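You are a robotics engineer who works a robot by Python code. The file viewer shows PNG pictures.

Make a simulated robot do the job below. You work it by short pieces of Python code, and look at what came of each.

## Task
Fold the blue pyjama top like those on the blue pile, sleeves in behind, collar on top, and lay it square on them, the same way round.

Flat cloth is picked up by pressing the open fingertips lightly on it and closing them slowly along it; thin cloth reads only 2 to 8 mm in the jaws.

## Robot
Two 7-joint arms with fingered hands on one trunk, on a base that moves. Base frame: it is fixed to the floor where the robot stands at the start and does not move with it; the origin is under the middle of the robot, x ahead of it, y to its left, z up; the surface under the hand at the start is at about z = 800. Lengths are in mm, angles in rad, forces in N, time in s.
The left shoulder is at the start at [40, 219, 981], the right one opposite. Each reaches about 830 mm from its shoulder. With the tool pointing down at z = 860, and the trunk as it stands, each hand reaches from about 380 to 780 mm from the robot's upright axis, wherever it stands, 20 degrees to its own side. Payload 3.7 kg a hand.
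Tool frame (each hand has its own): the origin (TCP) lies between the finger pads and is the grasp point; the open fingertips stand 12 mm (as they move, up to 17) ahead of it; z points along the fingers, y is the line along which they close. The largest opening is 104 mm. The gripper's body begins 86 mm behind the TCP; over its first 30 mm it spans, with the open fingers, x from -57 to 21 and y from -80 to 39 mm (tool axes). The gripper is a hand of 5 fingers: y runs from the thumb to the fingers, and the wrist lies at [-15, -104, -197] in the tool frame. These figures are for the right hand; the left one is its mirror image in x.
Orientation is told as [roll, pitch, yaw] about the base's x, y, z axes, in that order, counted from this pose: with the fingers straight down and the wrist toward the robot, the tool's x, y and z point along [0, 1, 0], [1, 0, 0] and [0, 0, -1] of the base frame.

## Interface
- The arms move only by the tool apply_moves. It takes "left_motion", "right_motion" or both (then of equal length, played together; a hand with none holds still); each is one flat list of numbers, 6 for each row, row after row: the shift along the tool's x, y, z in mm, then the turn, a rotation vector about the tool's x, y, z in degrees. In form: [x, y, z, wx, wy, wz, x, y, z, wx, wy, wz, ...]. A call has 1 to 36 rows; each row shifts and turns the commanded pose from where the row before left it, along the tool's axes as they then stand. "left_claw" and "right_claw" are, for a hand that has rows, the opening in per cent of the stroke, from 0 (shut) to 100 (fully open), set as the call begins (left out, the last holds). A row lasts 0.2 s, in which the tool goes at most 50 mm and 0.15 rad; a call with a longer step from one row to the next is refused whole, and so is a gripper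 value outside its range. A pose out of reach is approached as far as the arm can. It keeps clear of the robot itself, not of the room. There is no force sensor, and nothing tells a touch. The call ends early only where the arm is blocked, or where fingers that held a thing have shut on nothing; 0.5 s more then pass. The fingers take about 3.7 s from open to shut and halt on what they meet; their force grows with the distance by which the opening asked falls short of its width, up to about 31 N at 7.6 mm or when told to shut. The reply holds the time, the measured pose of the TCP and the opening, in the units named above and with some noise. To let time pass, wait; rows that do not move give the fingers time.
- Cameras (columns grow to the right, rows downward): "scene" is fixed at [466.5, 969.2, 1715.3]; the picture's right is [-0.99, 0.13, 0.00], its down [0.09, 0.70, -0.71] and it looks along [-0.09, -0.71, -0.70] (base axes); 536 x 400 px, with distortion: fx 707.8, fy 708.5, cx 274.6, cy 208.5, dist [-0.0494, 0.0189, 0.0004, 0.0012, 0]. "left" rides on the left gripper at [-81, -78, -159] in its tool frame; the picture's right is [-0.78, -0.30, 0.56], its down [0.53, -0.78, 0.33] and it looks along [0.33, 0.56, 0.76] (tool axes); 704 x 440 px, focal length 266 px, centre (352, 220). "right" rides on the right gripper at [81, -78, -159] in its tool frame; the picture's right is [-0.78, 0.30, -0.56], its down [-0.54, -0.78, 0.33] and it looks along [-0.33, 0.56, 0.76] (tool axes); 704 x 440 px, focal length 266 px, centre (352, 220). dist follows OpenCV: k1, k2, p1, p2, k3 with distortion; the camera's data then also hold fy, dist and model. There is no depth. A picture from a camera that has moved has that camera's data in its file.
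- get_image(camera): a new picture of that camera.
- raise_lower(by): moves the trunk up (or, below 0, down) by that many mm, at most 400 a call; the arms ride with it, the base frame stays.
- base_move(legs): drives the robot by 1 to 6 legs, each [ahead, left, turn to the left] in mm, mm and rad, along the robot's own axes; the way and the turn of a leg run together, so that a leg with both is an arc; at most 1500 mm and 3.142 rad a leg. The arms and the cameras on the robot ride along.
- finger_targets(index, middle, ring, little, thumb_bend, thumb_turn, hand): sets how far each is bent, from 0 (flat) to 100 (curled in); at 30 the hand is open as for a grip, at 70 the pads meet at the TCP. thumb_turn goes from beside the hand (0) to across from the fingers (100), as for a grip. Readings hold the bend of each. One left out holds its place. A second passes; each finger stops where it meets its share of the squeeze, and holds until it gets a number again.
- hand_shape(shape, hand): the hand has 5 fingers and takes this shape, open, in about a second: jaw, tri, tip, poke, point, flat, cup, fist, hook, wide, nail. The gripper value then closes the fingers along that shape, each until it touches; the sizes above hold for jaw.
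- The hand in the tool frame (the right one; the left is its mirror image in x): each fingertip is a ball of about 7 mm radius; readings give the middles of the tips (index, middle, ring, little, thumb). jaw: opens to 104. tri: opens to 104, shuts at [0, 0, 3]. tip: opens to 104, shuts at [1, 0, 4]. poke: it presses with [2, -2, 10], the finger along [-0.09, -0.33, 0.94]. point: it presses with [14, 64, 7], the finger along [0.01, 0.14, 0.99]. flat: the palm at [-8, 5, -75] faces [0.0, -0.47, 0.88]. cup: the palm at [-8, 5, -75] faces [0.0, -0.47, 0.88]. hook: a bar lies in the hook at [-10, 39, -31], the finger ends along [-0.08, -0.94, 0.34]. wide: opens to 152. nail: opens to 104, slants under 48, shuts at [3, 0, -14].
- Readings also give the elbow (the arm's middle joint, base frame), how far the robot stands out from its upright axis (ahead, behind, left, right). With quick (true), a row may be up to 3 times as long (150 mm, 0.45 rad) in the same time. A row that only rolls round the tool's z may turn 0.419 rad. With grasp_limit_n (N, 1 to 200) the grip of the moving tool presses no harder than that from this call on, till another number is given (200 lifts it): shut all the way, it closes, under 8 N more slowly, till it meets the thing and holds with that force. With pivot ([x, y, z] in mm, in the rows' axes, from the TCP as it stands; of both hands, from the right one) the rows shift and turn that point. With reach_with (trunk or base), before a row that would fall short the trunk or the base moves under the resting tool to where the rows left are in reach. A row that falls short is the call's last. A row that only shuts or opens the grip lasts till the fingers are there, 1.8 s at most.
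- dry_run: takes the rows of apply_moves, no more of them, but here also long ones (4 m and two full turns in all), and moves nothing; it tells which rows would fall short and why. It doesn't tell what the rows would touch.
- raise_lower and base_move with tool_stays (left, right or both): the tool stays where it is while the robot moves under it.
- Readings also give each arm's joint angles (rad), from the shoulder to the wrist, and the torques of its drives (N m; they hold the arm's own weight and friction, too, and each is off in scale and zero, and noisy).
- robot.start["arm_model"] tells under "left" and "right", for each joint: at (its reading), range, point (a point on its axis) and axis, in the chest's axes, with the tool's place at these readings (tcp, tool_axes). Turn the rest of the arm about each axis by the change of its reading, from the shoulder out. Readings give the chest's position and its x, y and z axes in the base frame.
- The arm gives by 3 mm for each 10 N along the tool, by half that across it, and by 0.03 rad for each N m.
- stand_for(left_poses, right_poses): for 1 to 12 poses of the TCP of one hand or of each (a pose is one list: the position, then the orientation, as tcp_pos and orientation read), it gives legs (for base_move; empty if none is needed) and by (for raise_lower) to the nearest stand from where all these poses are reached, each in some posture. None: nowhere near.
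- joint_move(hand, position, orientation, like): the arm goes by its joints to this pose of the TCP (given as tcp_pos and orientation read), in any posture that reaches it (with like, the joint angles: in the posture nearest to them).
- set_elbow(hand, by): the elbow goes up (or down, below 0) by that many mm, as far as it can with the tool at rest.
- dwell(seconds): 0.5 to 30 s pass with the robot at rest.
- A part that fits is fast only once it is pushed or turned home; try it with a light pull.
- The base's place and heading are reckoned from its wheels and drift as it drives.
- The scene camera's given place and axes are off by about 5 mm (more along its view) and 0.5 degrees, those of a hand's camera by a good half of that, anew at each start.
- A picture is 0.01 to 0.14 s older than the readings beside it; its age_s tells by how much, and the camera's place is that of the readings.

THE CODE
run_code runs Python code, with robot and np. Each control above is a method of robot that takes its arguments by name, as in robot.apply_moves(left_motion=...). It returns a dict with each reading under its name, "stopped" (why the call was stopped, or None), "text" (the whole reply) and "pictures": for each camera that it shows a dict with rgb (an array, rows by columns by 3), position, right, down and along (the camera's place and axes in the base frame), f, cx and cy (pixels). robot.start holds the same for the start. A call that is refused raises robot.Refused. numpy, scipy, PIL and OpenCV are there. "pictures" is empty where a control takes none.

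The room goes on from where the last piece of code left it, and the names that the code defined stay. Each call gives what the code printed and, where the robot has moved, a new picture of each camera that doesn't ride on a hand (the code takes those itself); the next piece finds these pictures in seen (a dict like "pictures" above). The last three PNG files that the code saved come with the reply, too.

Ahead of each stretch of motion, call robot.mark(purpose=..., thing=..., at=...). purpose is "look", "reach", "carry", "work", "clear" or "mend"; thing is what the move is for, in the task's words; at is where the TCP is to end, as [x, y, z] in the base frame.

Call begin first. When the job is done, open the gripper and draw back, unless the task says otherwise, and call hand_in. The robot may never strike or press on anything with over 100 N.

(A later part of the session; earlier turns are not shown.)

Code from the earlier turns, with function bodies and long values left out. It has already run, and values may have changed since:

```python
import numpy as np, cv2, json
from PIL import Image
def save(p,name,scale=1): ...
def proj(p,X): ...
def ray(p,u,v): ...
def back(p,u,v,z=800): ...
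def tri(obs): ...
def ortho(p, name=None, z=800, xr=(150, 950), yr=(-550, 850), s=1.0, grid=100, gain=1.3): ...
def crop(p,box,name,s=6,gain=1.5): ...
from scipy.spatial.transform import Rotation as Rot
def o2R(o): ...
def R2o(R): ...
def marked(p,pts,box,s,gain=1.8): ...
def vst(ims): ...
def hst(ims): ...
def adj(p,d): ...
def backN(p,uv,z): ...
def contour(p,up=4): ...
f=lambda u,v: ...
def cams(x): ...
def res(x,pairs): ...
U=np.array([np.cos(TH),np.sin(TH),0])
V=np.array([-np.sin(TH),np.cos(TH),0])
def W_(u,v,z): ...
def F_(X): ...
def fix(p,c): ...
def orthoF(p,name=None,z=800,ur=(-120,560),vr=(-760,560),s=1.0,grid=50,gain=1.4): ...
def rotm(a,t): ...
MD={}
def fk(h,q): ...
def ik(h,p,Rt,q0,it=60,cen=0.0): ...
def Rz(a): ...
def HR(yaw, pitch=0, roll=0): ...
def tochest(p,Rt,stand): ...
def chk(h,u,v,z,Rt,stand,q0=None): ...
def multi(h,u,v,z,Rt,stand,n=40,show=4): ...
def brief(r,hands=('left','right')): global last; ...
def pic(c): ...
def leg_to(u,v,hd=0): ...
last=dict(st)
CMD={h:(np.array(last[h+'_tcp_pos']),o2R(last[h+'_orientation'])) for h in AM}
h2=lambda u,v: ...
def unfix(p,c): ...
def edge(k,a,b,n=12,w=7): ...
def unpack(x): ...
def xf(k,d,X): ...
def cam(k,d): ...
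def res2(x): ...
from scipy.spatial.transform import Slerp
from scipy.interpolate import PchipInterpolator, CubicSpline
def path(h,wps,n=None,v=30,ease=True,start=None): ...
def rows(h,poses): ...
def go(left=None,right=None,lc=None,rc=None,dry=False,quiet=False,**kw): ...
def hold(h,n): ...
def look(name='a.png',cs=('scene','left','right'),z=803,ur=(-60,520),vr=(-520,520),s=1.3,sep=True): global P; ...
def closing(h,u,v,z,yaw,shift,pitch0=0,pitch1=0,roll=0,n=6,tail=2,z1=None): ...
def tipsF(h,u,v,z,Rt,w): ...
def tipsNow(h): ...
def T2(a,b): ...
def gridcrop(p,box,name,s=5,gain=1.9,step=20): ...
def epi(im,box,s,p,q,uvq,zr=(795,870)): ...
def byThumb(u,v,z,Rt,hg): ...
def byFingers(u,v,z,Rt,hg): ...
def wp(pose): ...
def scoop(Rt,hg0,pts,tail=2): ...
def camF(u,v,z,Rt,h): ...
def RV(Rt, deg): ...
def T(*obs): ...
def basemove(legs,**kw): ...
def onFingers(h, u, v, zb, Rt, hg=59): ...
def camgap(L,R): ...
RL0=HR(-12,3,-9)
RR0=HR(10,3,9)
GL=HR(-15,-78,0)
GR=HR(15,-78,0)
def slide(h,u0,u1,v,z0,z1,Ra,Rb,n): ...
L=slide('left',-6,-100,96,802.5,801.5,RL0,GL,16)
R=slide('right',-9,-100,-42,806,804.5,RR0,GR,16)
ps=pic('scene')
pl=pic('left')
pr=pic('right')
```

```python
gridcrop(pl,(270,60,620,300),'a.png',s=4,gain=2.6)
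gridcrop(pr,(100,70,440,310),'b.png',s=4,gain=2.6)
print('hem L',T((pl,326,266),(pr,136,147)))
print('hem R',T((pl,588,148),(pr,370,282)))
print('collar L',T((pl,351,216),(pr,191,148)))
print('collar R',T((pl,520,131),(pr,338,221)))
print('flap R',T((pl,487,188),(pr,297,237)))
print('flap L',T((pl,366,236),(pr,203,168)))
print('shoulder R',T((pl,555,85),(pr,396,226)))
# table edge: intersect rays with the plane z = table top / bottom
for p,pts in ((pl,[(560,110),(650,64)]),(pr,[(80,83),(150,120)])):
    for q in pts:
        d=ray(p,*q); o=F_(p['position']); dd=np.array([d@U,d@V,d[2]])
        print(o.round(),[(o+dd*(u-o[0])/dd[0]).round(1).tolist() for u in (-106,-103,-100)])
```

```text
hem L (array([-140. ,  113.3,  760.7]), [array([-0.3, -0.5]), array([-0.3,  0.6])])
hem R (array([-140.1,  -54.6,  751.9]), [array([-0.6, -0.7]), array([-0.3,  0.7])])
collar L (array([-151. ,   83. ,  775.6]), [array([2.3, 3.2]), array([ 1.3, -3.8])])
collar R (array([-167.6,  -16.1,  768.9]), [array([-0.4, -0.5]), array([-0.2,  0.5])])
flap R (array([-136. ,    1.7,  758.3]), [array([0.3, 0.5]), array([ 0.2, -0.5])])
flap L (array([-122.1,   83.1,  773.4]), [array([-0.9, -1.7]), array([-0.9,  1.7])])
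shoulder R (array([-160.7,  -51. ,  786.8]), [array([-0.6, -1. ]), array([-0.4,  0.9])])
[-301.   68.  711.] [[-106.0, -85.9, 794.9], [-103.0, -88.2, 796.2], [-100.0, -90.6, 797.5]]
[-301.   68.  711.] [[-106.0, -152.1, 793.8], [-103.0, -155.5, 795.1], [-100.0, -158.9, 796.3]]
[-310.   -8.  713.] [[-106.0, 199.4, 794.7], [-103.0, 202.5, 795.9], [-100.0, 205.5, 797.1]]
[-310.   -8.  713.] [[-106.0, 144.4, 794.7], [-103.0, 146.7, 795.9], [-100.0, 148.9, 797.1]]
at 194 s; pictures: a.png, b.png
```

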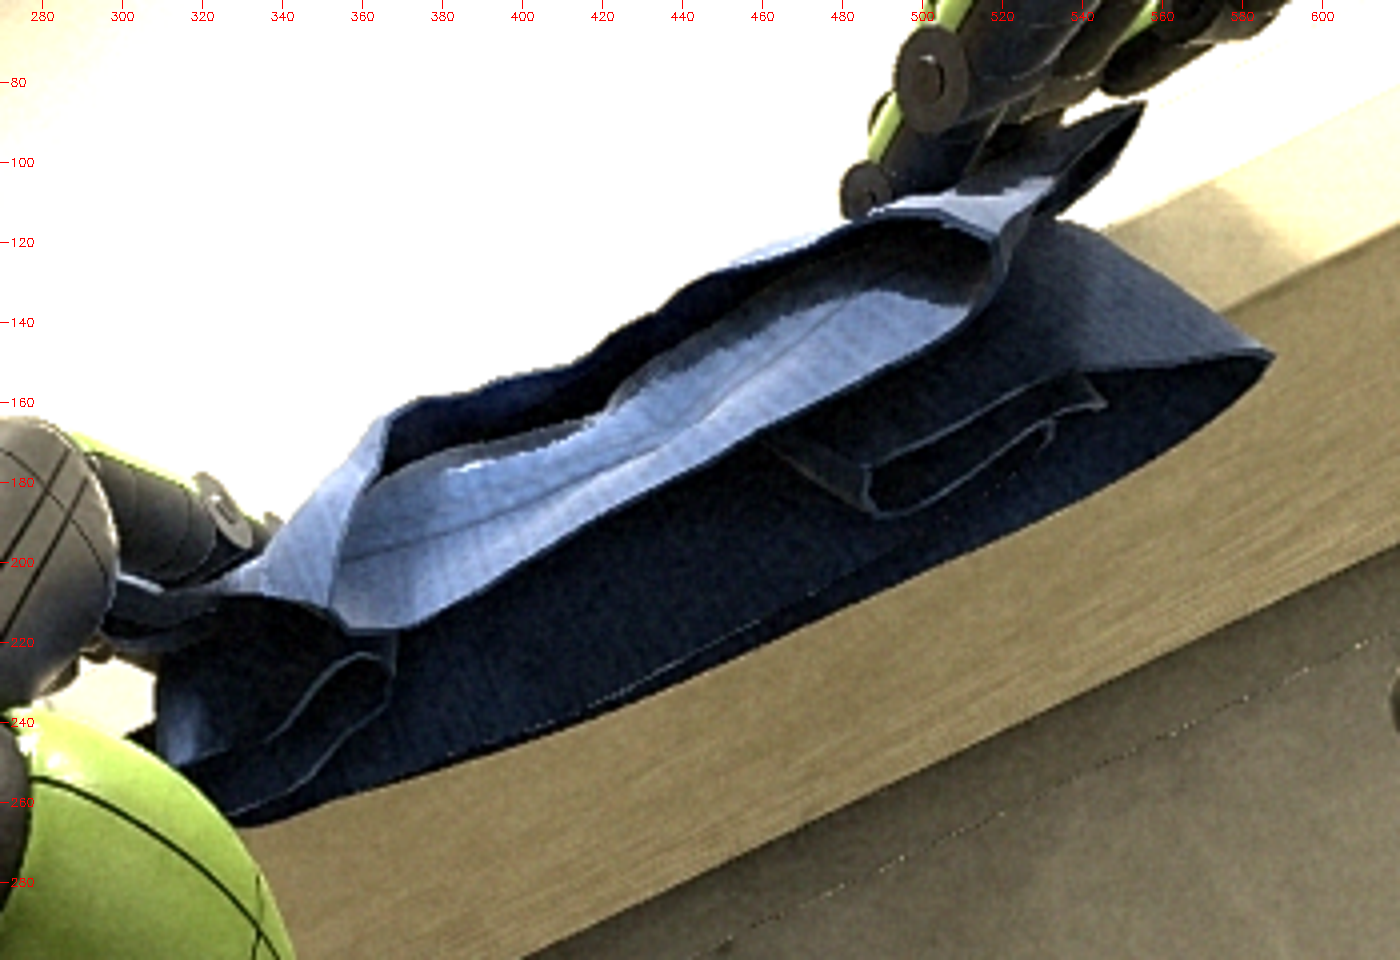

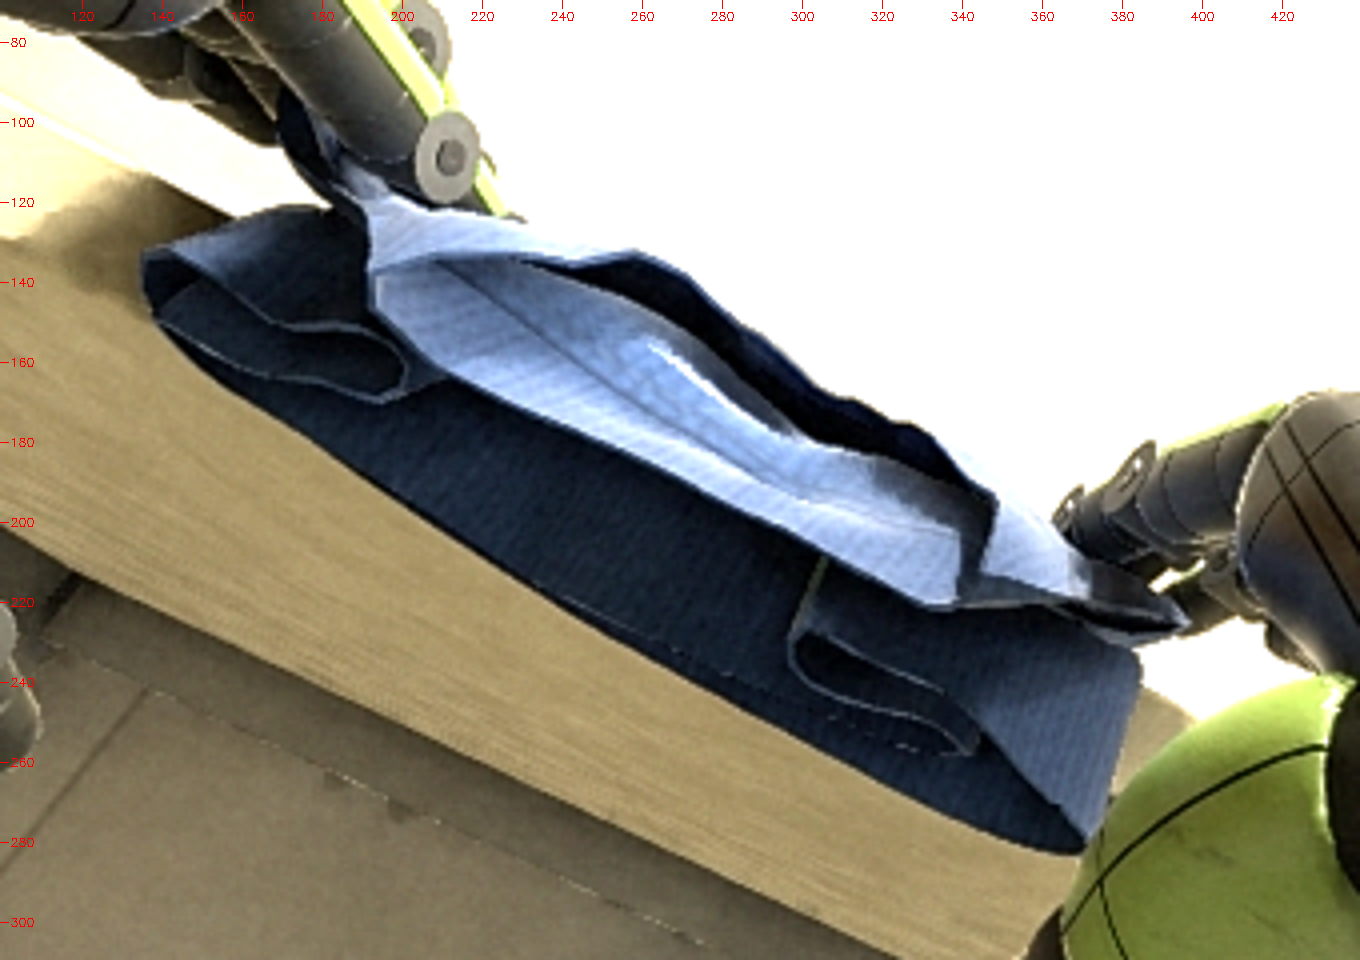

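```python
def rayUZ(p,q):
    d=ray(p,*q); o=F_(p['position']); dd=np.array([d@U,d@V,d[2]])
    return [(o+dd*(u-o[0])/dd[0]).round().tolist() for u in (-140,-125,-110)]
for q in [(335,266),(360,256),(400,245),(480,213),(520,196),(560,173)]: print('L',q,rayUZ(pl,q))
for q in [(150,163),(180,182),(260,230),(300,253),(340,275),(360,282)]: print('R',q,rayUZ(pr,q))
print('underside edge',rayUZ(pl,(580,136)),rayUZ(pl,(640,106)),rayUZ(pr,(110,133)))
print({h:MD[h]['rg'].round(2).tolist() for h in MD})
def thumbpath(v,Rt,pts,hg0,hg1):
    pts=np.array(pts,float); n=int(round(pts[-1,0]/.2)); f=PchipInterpolator(pts[:,0],pts[:,1:]); out=[]
    for i in range(1,n+1):
        t=i*.2; u,z=f(t); out.append(byThumb(u,v,z,Rt,max(hg1,hg0-14*t)))
    return out
pts=[(0,-125,695),(0.4,-118,727),(0.8,-97,739),(1.0,-97,744),(1.4,-107,756),(1.8,-116,772),(2.2,-120,791)]
L=thumbpath(96,GL,pts,59.5,31); R=thumbpath(-42,GR,[(t,u,z+1) for t,u,z in pts],59.5,31)
for i,(a,b) in enumerate(zip(L,R)):
    w=2*(max(31,59.5-14*.2*(i+1))-7.5); print(tipsF('left',*wp(a),w)[[0,1,4]].tolist(),tipsF('right',*wp(b),w)[[0,1,4]].tolist())
print(camgap(L,R)); go(left=L,right=R,dry=True)
```

```text
L (335, 266) [[-140.0, 108.0, 758.0], [-125.0, 111.0, 762.0], [-110.0, 115.0, 766.0]]
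L (360, 256) [[-140.0, 90.0, 756.0], [-125.0, 93.0, 760.0], [-110.0, 95.0, 764.0]]
L (400, 245) [[-140.0, 65.0, 751.0], [-125.0, 65.0, 754.0], [-110.0, 65.0, 758.0]]
L (480, 213) [[-140.0, 15.0, 746.0], [-125.0, 10.0, 749.0], [-110.0, 5.0, 753.0]]
L (520, 196) [[-140.0, -9.0, 744.0], [-125.0, -16.0, 747.0], [-110.0, -23.0, 751.0]]
L (560, 173) [[-140.0, -34.0, 746.0], [-125.0, -43.0, 749.0], [-110.0, -53.0, 752.0]]
R (150, 163) [[-140.0, 101.0, 756.0], [-125.0, 110.0, 760.0], [-110.0, 120.0, 764.0]]
R (180, 182) [[-140.0, 80.0, 754.0], [-125.0, 88.0, 758.0], [-110.0, 95.0, 761.0]]
R (260, 230) [[-140.0, 24.0, 750.0], [-125.0, 27.0, 753.0], [-110.0, 29.0, 757.0]]
R (300, 253) [[-140.0, -5.0, 749.0], [-125.0, -5.0, 752.0], [-110.0, -5.0, 755.0]]
R (340, 275) [[-140.0, -34.0, 748.0], [-125.0, -37.0, 751.0], [-110.0, -39.0, 754.0]]
R (360, 282) [[-140.0, -48.0, 749.0], [-125.0, -52.0, 753.0], [-110.0, -55.0, 756.0]]
underside edge [[-140.0, -56.0, 760.0], [-125.0, -68.0, 764.0], [-110.0, -79.0, 769.0]] [[-140.0, -91.0, 759.0], [-125.0, -106.0, 764.0], [-110.0, -121.0, 768.0]] [[-140.0, 130.0, 761.0], [-125.0, 142.0, 766.0], [-110.0, 155.0, 770.0]]
{'left': [[-1.15, 2.97], [-0.4, 2.57], [-2.57, 2.57], [0.03, 2.51], [-2.86, 2.86], [-2.01, 2.01], [-3.0, 3.0]], 'right': [[-1.15, 2.97], [-0.4, 2.57], [-2.57, 2.57], [0.03, 2.51], [-2.86, 2.86], [-2.01, 2.01], [-3.0, 3.0]]}
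[[-100.8, 83.9, 817.3], [-96.4, 100.3, 817.3], [-122.8, 96.0, 707.1]] [[-100.8, -29.9, 818.3], [-96.4, -46.3, 818.3], [-122.8, -42.0, 708.1]]
[[-97.2, 84.2, 824.8], [-92.8, 100.6, 824.8], [-118.0, 96.0, 720.0]] [[-97.2, -30.2, 825.8], [-92.8, -46.6, 825.8], [-118.0, -42.0, 721.0]]
[[-86.5, 84.5, 826.1], [-82.1, 100.9, 826.1], [-106.2, 96.0, 726.8]] [[-86.5, -30.5, 827.1], [-82.1, -46.9, 827.1], [-106.2, -42.0, 727.8]]
[[-78.4, 84.8, 825.8], [-74.0, 101.2, 825.8], [-97.0, 96.0, 732.0]] [[-78.4, -30.8, 826.8], [-74.0, -47.2, 826.8], [-97.0, -42.0, 733.0]]
[[-79.5, 85.1, 825.3], [-75.1, 101.5, 825.3], [-97.0, 96.0, 737.0]] [[-79.5, -31.1, 826.3], [-75.1, -47.5, 826.3], [-97.0, -42.0, 738.0]]
[[-84.5, 85.4, 825.5], [-80.1, 101.8, 825.5], [-100.8, 96.0, 742.6]] [[-84.5, -31.4, 826.5], [-80.1, -47.8, 826.5], [-100.8, -42.0, 743.6]]
[[-91.8, 85.7, 826.4], [-87.4, 102.1, 826.4], [-107.0, 96.0, 749.0]] [[-91.8, -31.7, 827.4], [-87.4, -48.1, 827.4], [-107.0, -42.0, 750.0]]
[[-97.9, 86.0, 828.4], [-93.5, 102.4, 828.4], [-112.0, 96.0, 756.5]] [[-97.9, -32.0, 829.4], [-93.5, -48.4, 829.4], [-112.0, -42.0, 757.5]]
[[-103.0, 86.3, 831.4], [-98.6, 102.7, 831.4], [-116.0, 96.0, 765.0]] [[-103.0, -32.3, 832.4], [-98.6, -48.7, 832.4], [-116.0, -42.0, 766.0]]
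[[-106.7, 86.6, 835.1], [-102.3, 103.0, 835.1], [-118.5, 96.0, 774.1]] [[-106.7, -32.6, 836.1], [-102.3, -49.0, 836.1], [-118.5, -42.0, 775.1]]
[[-108.4, 86.7, 844.0], [-104.0, 103.1, 844.0], [-120.0, 96.0, 784.0]] [[-108.4, -32.7, 845.0], [-104.0, -49.1, 845.0], [-120.0, -42.0, 785.0]]
[66. 66. 67. 67. 67. 68. 68. 68. 68. 69. 69.]
11 {'left': (np.float64(19.0), np.float64(0.0)), 'right': (np.float64(17.1), np.float64(0.0))} every row is in reach
left fingertips at the last pose, as now bent (base frame): [[122.0, 289.0, 876.0], [124.0, 306.0, 879.0], [121.0, 323.0, 881.0], [103.0, 339.0, 882.0], [96.0, 296.0, 763.0]]
right fingertips at the last pose, as now bent (base frame): [[145.0, 173.0, 875.0], [154.0, 159.0, 881.0], [158.0, 142.0, 883.0], [148.0, 120.0, 883.0], [125.0, 157.0, 766.0]]
at 197 s; pictures: scene
```

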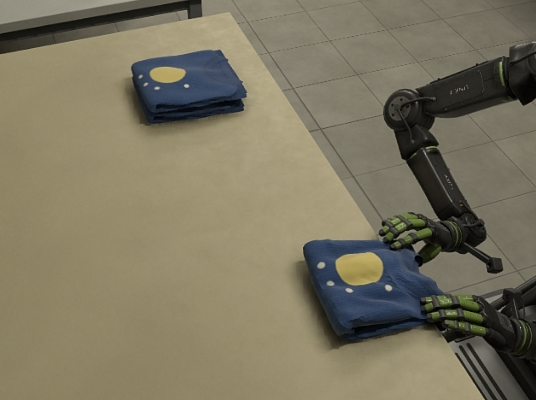

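```python
ptsL=[(0,-125,695),(0.4,-119,729),(0.8,-102,743),(1.0,-102,749),(1.4,-112,761),(1.8,-119,777),(2.2,-119,792)]
ptsR=[(0,-125,696),(0.4,-118,728),(0.8,-97,738),(1.0,-97,743),(1.4,-107,755),(1.8,-116,773),(2.2,-118,792)]
L=thumbpath(96,GL,ptsL,59.5,31); R=thumbpath(-42,GR,ptsR,59.5,31)
robot.mark(purpose='reach',thing='blue pyjama top: thumbs under its open end',at=[float(x) for x in R[-1][0]])
go(left=L,right=R,lc=45,rc=45)
ps=pic('scene'); pl=pic('left'); pr=pic('right')
gridcrop(ps,(280,160,536,400),'a.png',s=4,gain=1.6)
gridcrop(pl,(240,60,660,380),'b.png',s=3,gain=2.2)
gridcrop(pr,(50,60,470,380),'c.png',s=3,gain=2.2)
print(tipsNow('left'),tipsNow('right'))
```

```text
t 200.2 stopped None
  left uvz [-114.8   96.   823.3] rpy [ -0.2 -78.1 -15.1] w 14.6 q [ 0.96  0.85 -1.78  2.22 -1.26 -1.4   1.93] elbow [-348.  446.  846.]
  right uvz [-116.3  -40.7  825. ] rpy [  0.4 -78.1  14.3] w 25.2 q [ 0.99  0.66 -1.81  2.18 -1.2  -1.49  1.82] elbow [-313. -396.  831.]
   off cmd [1.1 0.8 0.3] tau [9.57, 2.67, 3.39, 2.98, -0.85, -0.42, -0.03] 
   tips [[-6.1, 28.7, 3.8], [11.2, 9.1, 3.9], [27.5, 13.1, 0.0], [43.6, 16.3, -12.7], [-0.8, -9.1, 3.3]] [53.0, 68.0, 65.0, 64.0, 67.0, 100.0]
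   off cmd [-1.4  0.5  2. ] tau [9.95, 1.36, 5.16, 4.78, -0.78, -0.6, -0.13] 
   tips [[5.0, 30.7, 3.8], [-9.8, 16.4, 4.2], [-27.8, 18.8, 0.3], [-42.5, 20.6, -12.7], [0.6, -15.7, 3.4]] [52.0, 64.0, 62.0, 61.0, 63.0, 100.0]
[[-107.1   87.5  843.6]
 [-106.3  105.3  824.4]
 [-104.9  121.8  829.1]
 [-112.   140.4  834.8]
 [-113.7   94.8  806.7]] [[-107.9  -33.3  847.3]
 [-106.6  -48.3  833.2]
 [-105.2  -66.5  836.3]
 [-113.5  -83.9  840.7]
 [-116.4  -40.   801.9]]
at 201 s; pictures: scene, a.png, b.png, c.png
```

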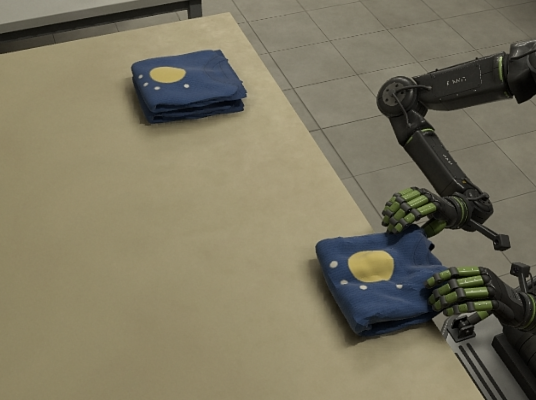

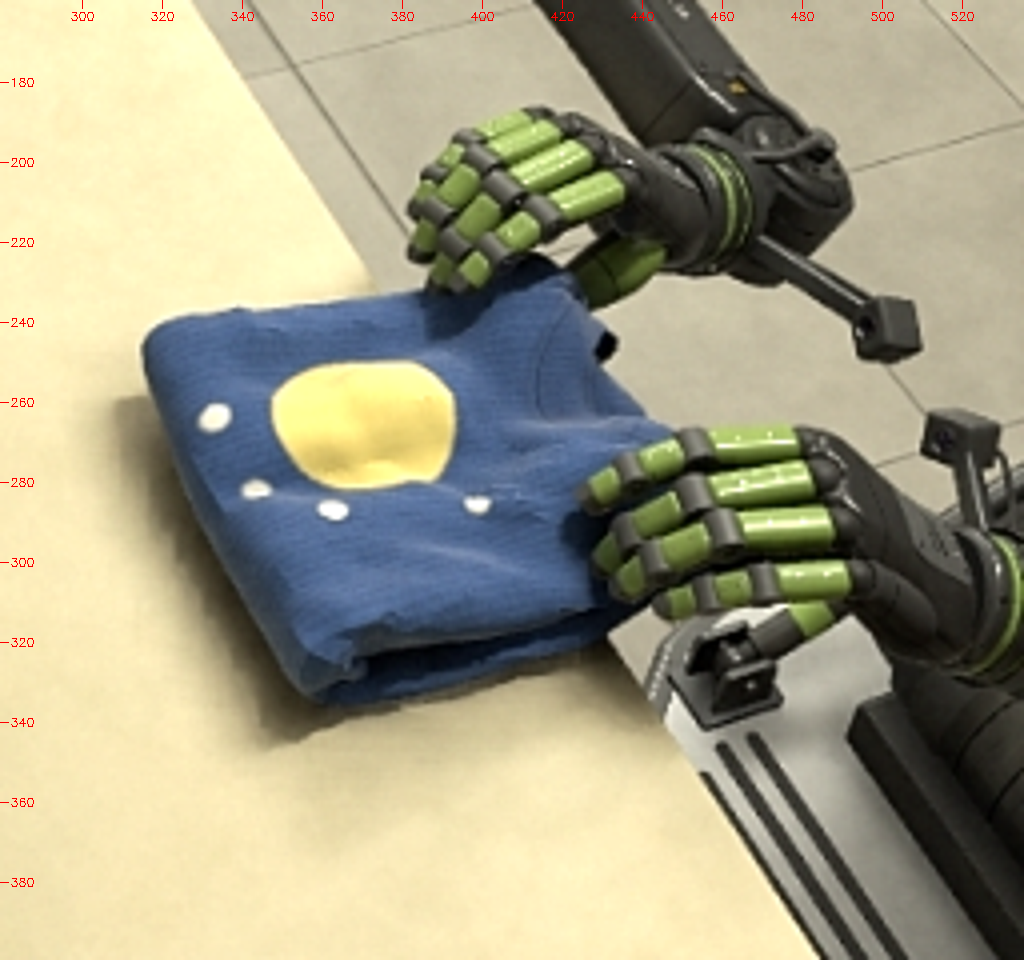

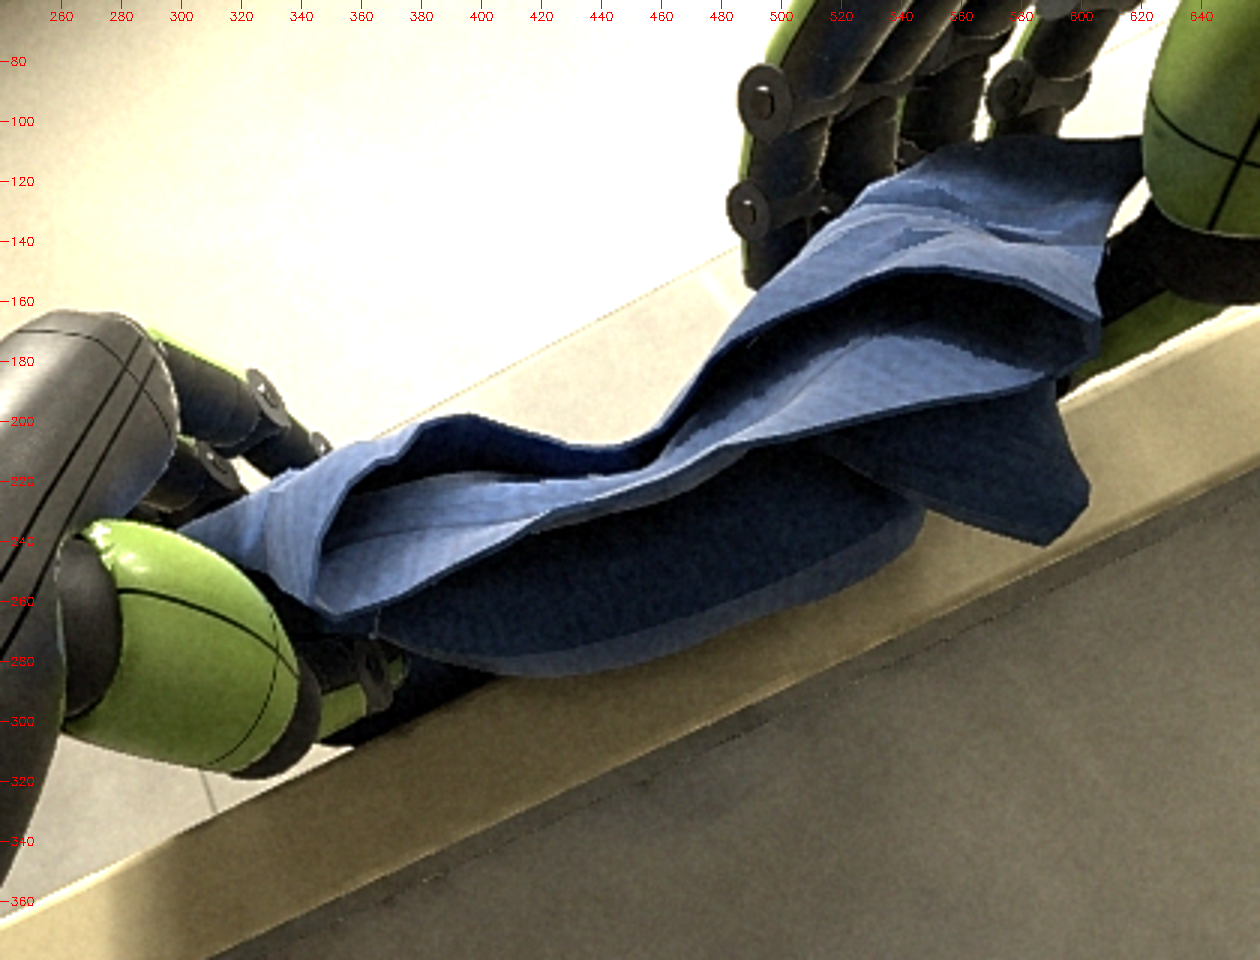

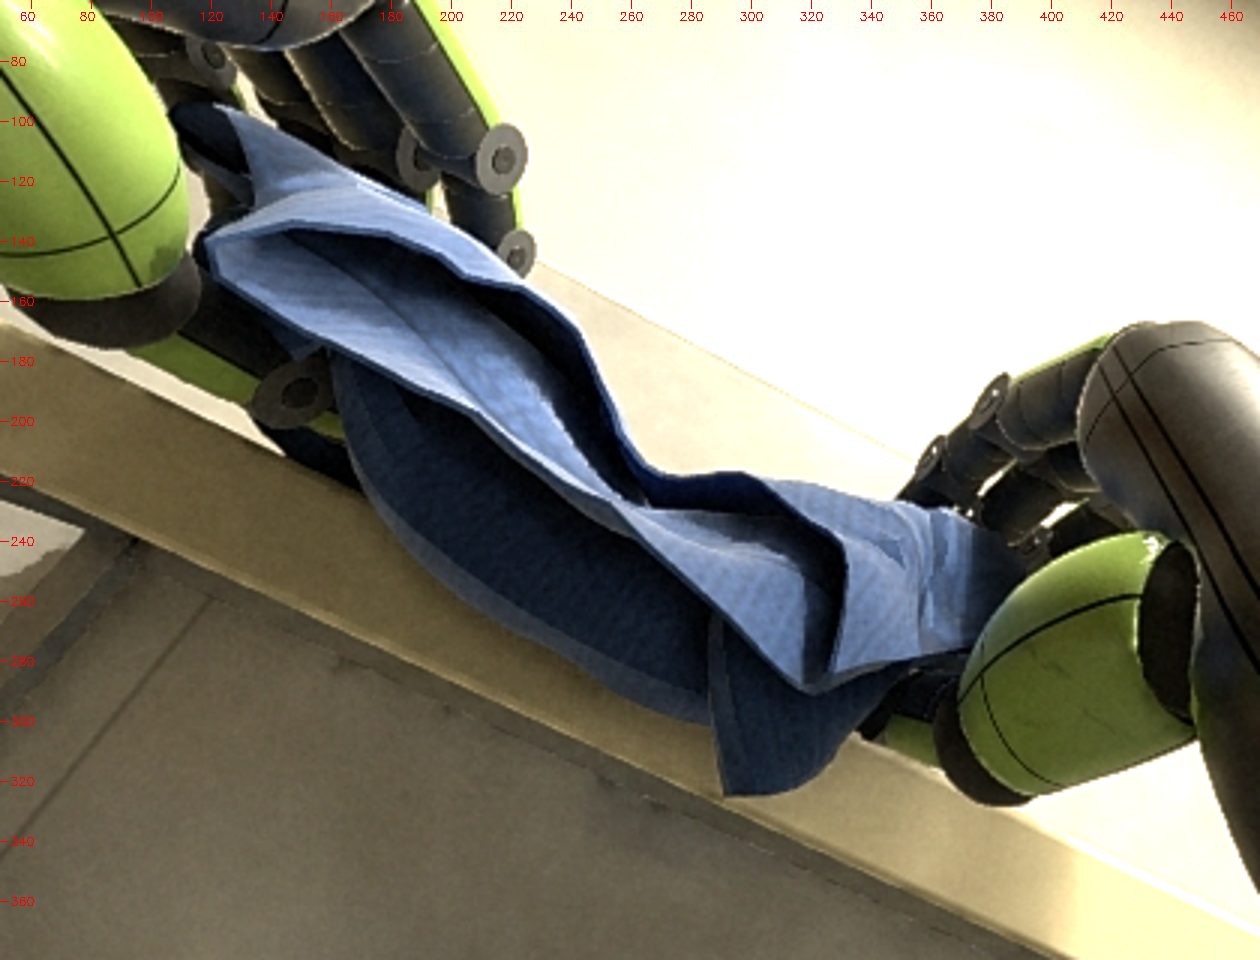

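```python
print(last['text'][:1200])
def gam(p,box,s,g=0.55,gain=1.3):
    q=dict(p); q['rgb']=(255*(p['rgb']/255.)**g).astype(np.uint8); return gridcrop(q,box,None,s=s,gain=gain)
Image.fromarray(hst([gam(pr,(90,80,230,240),6),gam(pl,(290,200,430,330),6)])).save('a.png')
Image.fromarray(hst([gam(pl,(490,90,640,260),6),gam(pr,(270,200,400,340),6)])).save('b.png')
Image.fromarray(gam(ps,(370,200,490,350),7)).save('c.png')
```

```text
t: 200.2
left_tcp_pos: [107.9, 295.8, 823.3]
left_orientation: [-0.003, -1.363, -0.049]
left_width: 14.6
left_shape: jaw
left_bend: [53.0, 68.0, 65.0, 64.0, 67.0, 100.0]
left_fingertips: [[-6.1, 28.7, 3.8], [11.2, 9.1, 3.9], [27.5, 13.1, 0.0], [43.6, 16.3, -12.7], [-0.8, -9.1, 3.3]]
left_joint angles: [0.955, 0.846, -1.778, 2.224, -1.262, -1.396, 1.929]
left_joint torques: [9.57, 2.67, 3.39, 2.98, -0.85, -0.42, -0.03]
left_elbow: [-194.0, 588.0, 846.1]
right_tcp_pos: [135.5, 162.0, 825.0]
right_orientation: [0.007, -1.363, 0.464]
right_width: 25.2
right_shape: jaw
right_bend: [52.0, 64.0, 62.0, 61.0, 63.0, 100.0]
right_fingertips: [[5.0, 30.7, 3.8], [-9.8, 16.4, 4.2], [-27.8, 18.8, 0.3], [-42.5, 20.6, -12.7], [0.6, -15.7, 3.4]]
right_joint angles: [0.99, 0.66, -1.81, 2.182, -1.197, -1.489, 1.815]
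right_joint torques: [9.95, 1.36, 5.16, 4.78, -0.78, -0.6, -0.13]
right_elbow: [18.8, -227.0, 831.2]
left joints allow a turn about the tool's z of: [4.014, -2.618]
right joints allow a turn about the tool's z of: [2.269, -3.316]
trunk travel left (down, up): [-216.0, 255.0]
robot x, y, heading: [-317.4, 107.3, 0.212]
stands out: [480.0, 430.0, 510.0, 460.0]
chest position: [-315.6, 108.3,
at 201 s; pictures: a.png, b.png, c.png
```

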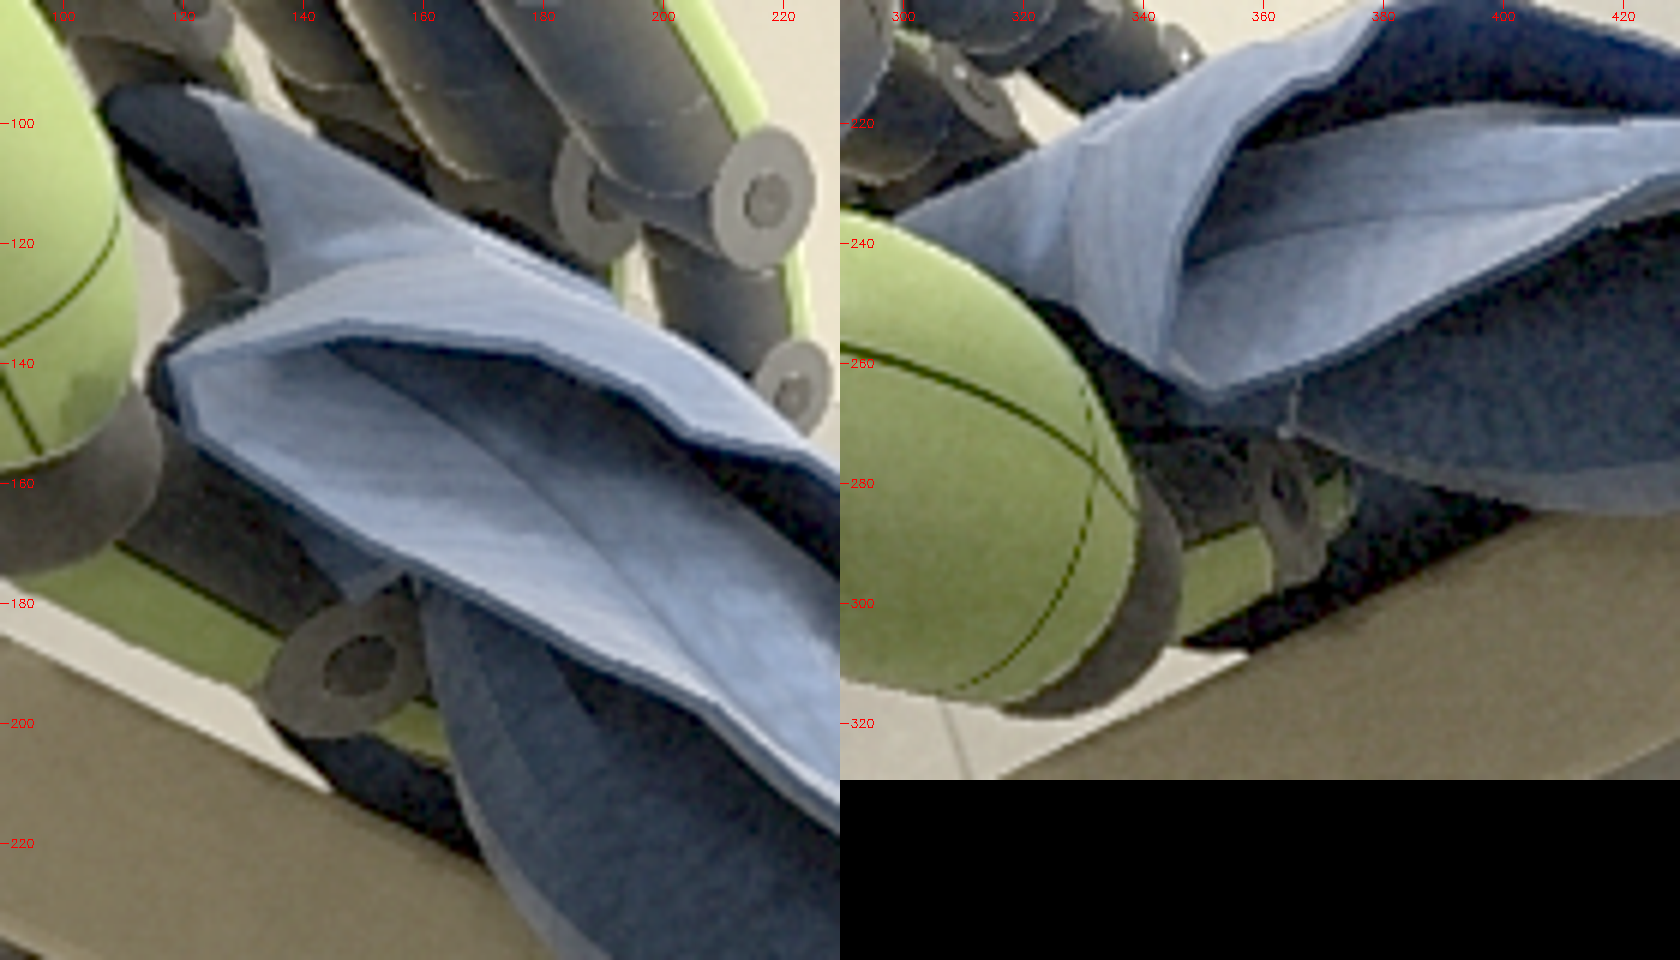

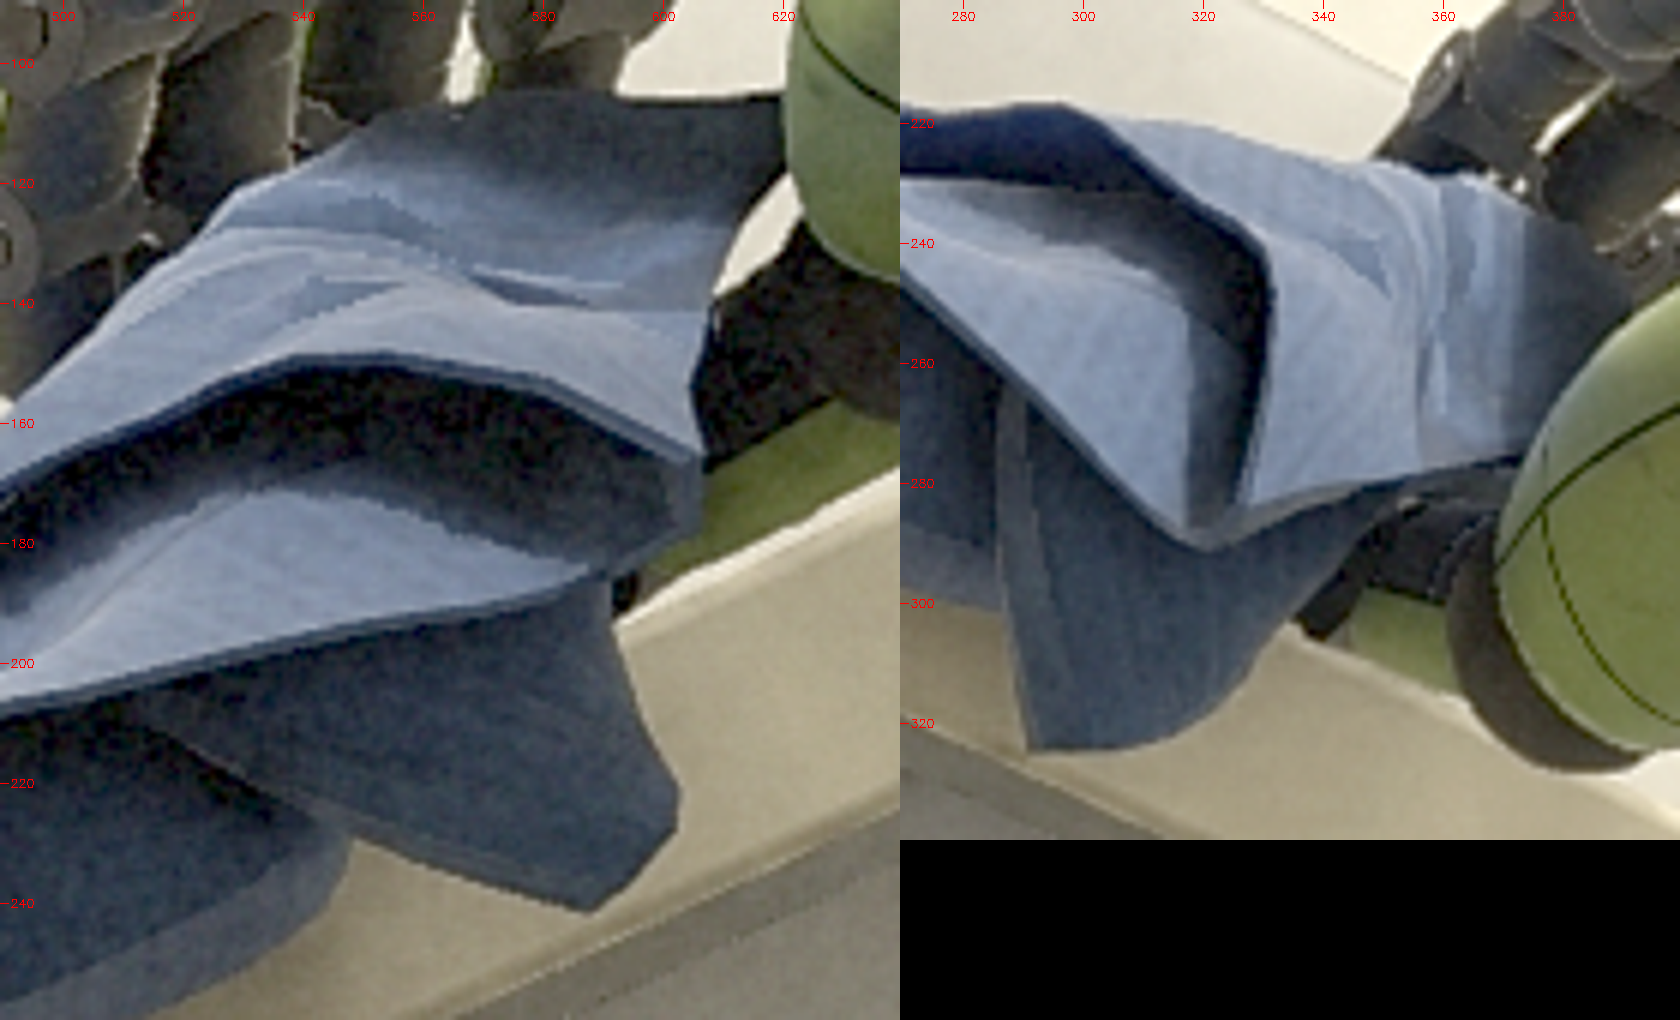

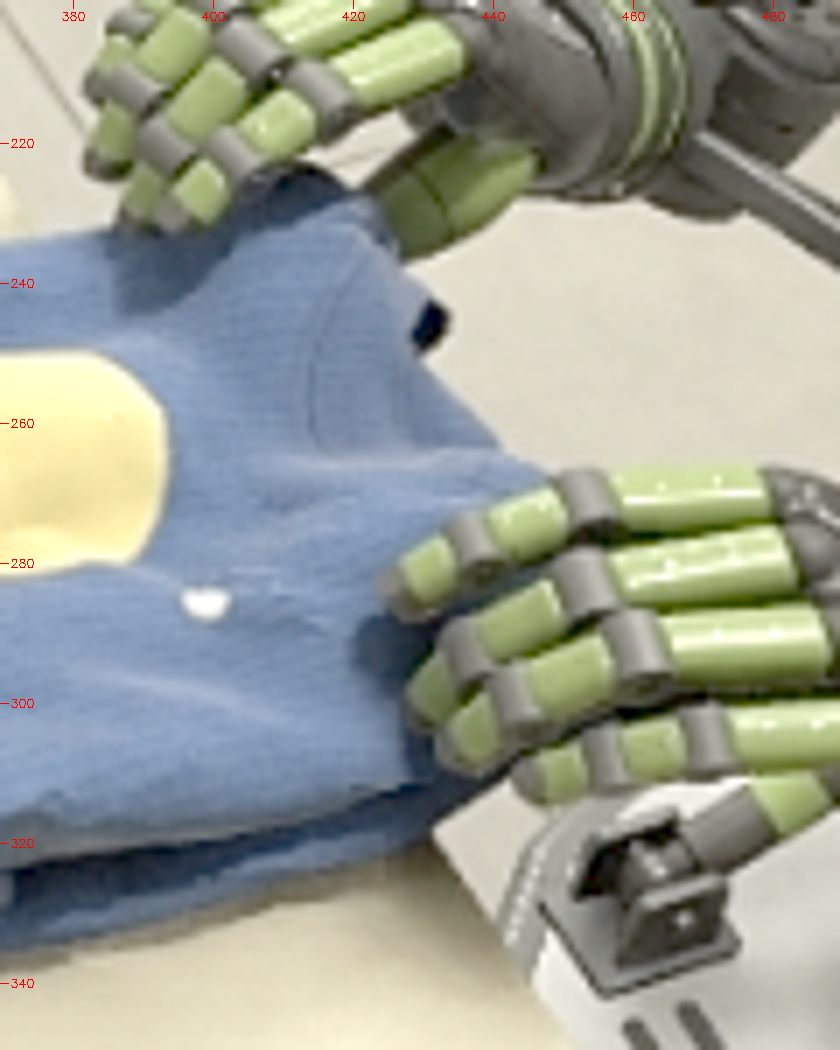

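```python
print('flapR corner',T((pl,588,241),(pr,291,324)))
print('collar L',T((pl,346,260),(pr,118,140)))
print('collar R',T((pl,606,168),(pr,326,285)))
print('flapL edge',T((pl,365,272),(pr,158,176)))
print('star1',F_(back(ps,398.7,285.6,830)).round(),F_(back(ps,362.5,287,845)).round(),'fold',F_(back(ps,315,247,826)).round(),F_(back(ps,351,331,822)).round())
# hem curve matching
cl=np.array([(365,272),(380,278),(400,283),(425,285),(450,282),(480,273),(510,261),(535,248),(545,238),(547,229)],float)
cr=np.array([(159,178),(161,195),(165,213),(172,229),(185,246),(205,262),(235,279),(262,293),(286,300)],float)
from scipy.interpolate import interp1d
crr=interp1d(np.arange(len(cr)),cr,axis=0)(np.linspace(0,len(cr)-1,120))
for q in cl:
    es=[]
    for w in crr:
        X,e=tri([(pl,*q),(pr,*w)]); es.append((np.abs(e).sum(),F_(X).round().tolist(),w.round().tolist()))
    es.sort(key=lambda a:a[0]); print(q,es[0], [e[1] for e in es[1:3]])
for h,p in (('left',pr),('right',pl)):
    X=tipsNow(h)[4]+[0,0,7]; print(h,'thumb',proj(p,W_(*X)).round(),[proj(p,W_(X[0]-d,X[1]+(d*.27 if h=='left' else -d*.27),X[2]-d*.3)).round() for d in (20,40,60)])
```

```text
flapR corner (array([-151.6,  -16.7,  774.6]), [array([-1.6, -1.7]), array([-0.9,  1.8])])
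collar L (array([-185.4,   87.6,  811.4]), [array([-0.6, -1. ]), array([-0.6,  1.1])])
collar R (array([-187.4,  -20. ,  796. ]), [array([-1.8, -2.1]), array([-1. ,  2.1])])
flapL edge (array([-146.7,   87.8,  812.2]), [array([-1.5, -3.1]), array([-2.1,  3. ])])
star1 [-66.  58. 830.] [ -3.  51. 845.] fold [ 26. -70. 826.] [ 41. 108. 822.]
[365. 272.] (np.float64(0.30000000000000004), [-138.0, 89.0, 812.0], [160.0, 185.0]) [[-139.0, 89.0, 812.0], [-137.0, 89.0, 812.0]]
[380. 278.] (np.float64(0.1), [-138.0, 82.0, 805.0], [162.0, 200.0]) [[-137.0, 82.0, 805.0], [-139.0, 82.0, 805.0]]
[400. 283.] (np.float64(0.0), [-139.0, 73.0, 797.0], [167.0, 219.0]) [[-140.0, 73.0, 797.0], [-138.0, 73.0, 797.0]]
[425. 285.] (np.float64(0.0), [-138.0, 61.0, 790.0], [180.0, 240.0]) [[-140.0, 61.0, 790.0], [-136.0, 61.0, 789.0]]
[450. 282.] (np.float64(0.0), [-130.0, 47.0, 785.0], [202.0, 259.0]) [[-133.0, 47.0, 785.0], [-128.0, 46.0, 785.0]]
[480. 273.] (np.float64(0.0), [-58.0, 14.0, 784.0], [258.0, 291.0]) [[-52.0, 13.0, 785.0], [-40.0, 10.0, 785.0]]
[510. 261.] (np.float64(4.8), [-116.0, 7.0, 783.0], [262.0, 293.0]) [[-120.0, 8.0, 783.0], [-113.0, 6.0, 783.0]]
[535. 248.] (np.float64(5.4), [-152.0, 5.0, 782.0], [262.0, 293.0]) [[-154.0, 6.0, 782.0], [-150.0, 4.0, 782.0]]
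[545. 238.] (np.float64(0.0), [-167.0, 5.0, 783.0], [260.0, 292.0]) [[-165.0, 4.0, 783.0], [-163.0, 3.0, 783.0]]
[547. 229.] (np.float64(0.0), [-211.0, 23.0, 783.0], [202.0, 259.0]) [[-212.0, 23.0, 783.0], [-211.0, 23.0, 783.0]]
left thumb [168. 193.] [array([140., 184.]), array([104., 172.]), array([ 54., 155.])]
right thumb [552. 190.] [array([583., 179.]), array([625., 165.]), array([684., 145.])]
at 201 s; pictures: none, as the robot has not moved
```

```python
robot.mark(purpose='reach',thing='blue pyjama top: pinch all layers of its open end',at=[float(x) for x in CMD['right'][0]])
go(left=hold('left',8),right=hold('right',8),lc=0,rc=0)
ps=pic('scene'); pl=pic('left'); pr=pic('right')
gridcrop(ps,(280,160,536,400),'a.png',s=4,gain=1.6)
Image.fromarray(gam(pl,(240,60,660,380),3)).save('b.png')
Image.fromarray(gam(pr,(50,60,470,380),3)).save('c.png')
print(tipsNow('left'),tipsNow('right'))
```

```text
t 203.6 stopped None
  left uvz [-114.7   95.8  822.8] rpy [  0.2 -78.1 -15.5] w 7.3 q [ 0.96  0.85 -1.78  2.22 -1.26 -1.4   1.93] elbow [-347.  446.  845.]
  right uvz [-116.5  -40.5  824.8] rpy [  0.4 -78.1  14.4] w 10.9 q [ 0.99  0.66 -1.81  2.18 -1.2  -1.49  1.81] elbow [-313. -396.  830.]
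   off cmd [ 1.2  0.7 -0.2] tau [9.87, 2.58, 3.37, 3.64, -0.85, -0.42, -0.03] 
   tips [[-5.1, 23.6, 3.6], [8.3, 3.5, 3.8], [27.9, 9.4, 0.0], [42.6, 10.3, -12.5], [-9.2, 5.6, -2.0]] [58.0, 71.0, 69.0, 69.0, 79.0, 98.0]
   off cmd [-1.6  0.7  1.8] tau [10.36, 1.7, 4.89, 4.57, -0.85, -0.5, -0.07] 
   tips [[5.5, 20.3, 2.9], [-11.3, 13.7, 5.4], [-27.0, 11.1, -0.6], [-42.9, 13.7, -11.5], [2.2, -0.1, -0.8]] [60.0, 64.0, 67.0, 67.0, 71.0, 100.0]
[[-108.    88.7  838.1]
 [-108.2  102.7  818.4]
 [-105.5  122.2  825. ]
 [-113.2  139.6  828.5]
 [-117.9   87.2  821.7]] [[-111.1  -33.4  837.1]
 [-105.8  -49.4  830.1]
 [-108.   -66.2  828.7]
 [-113.7  -84.2  833.5]
 [-117.8  -38.6  817.9]]
at 204 s; pictures: scene, a.png, b.png, c.png
```

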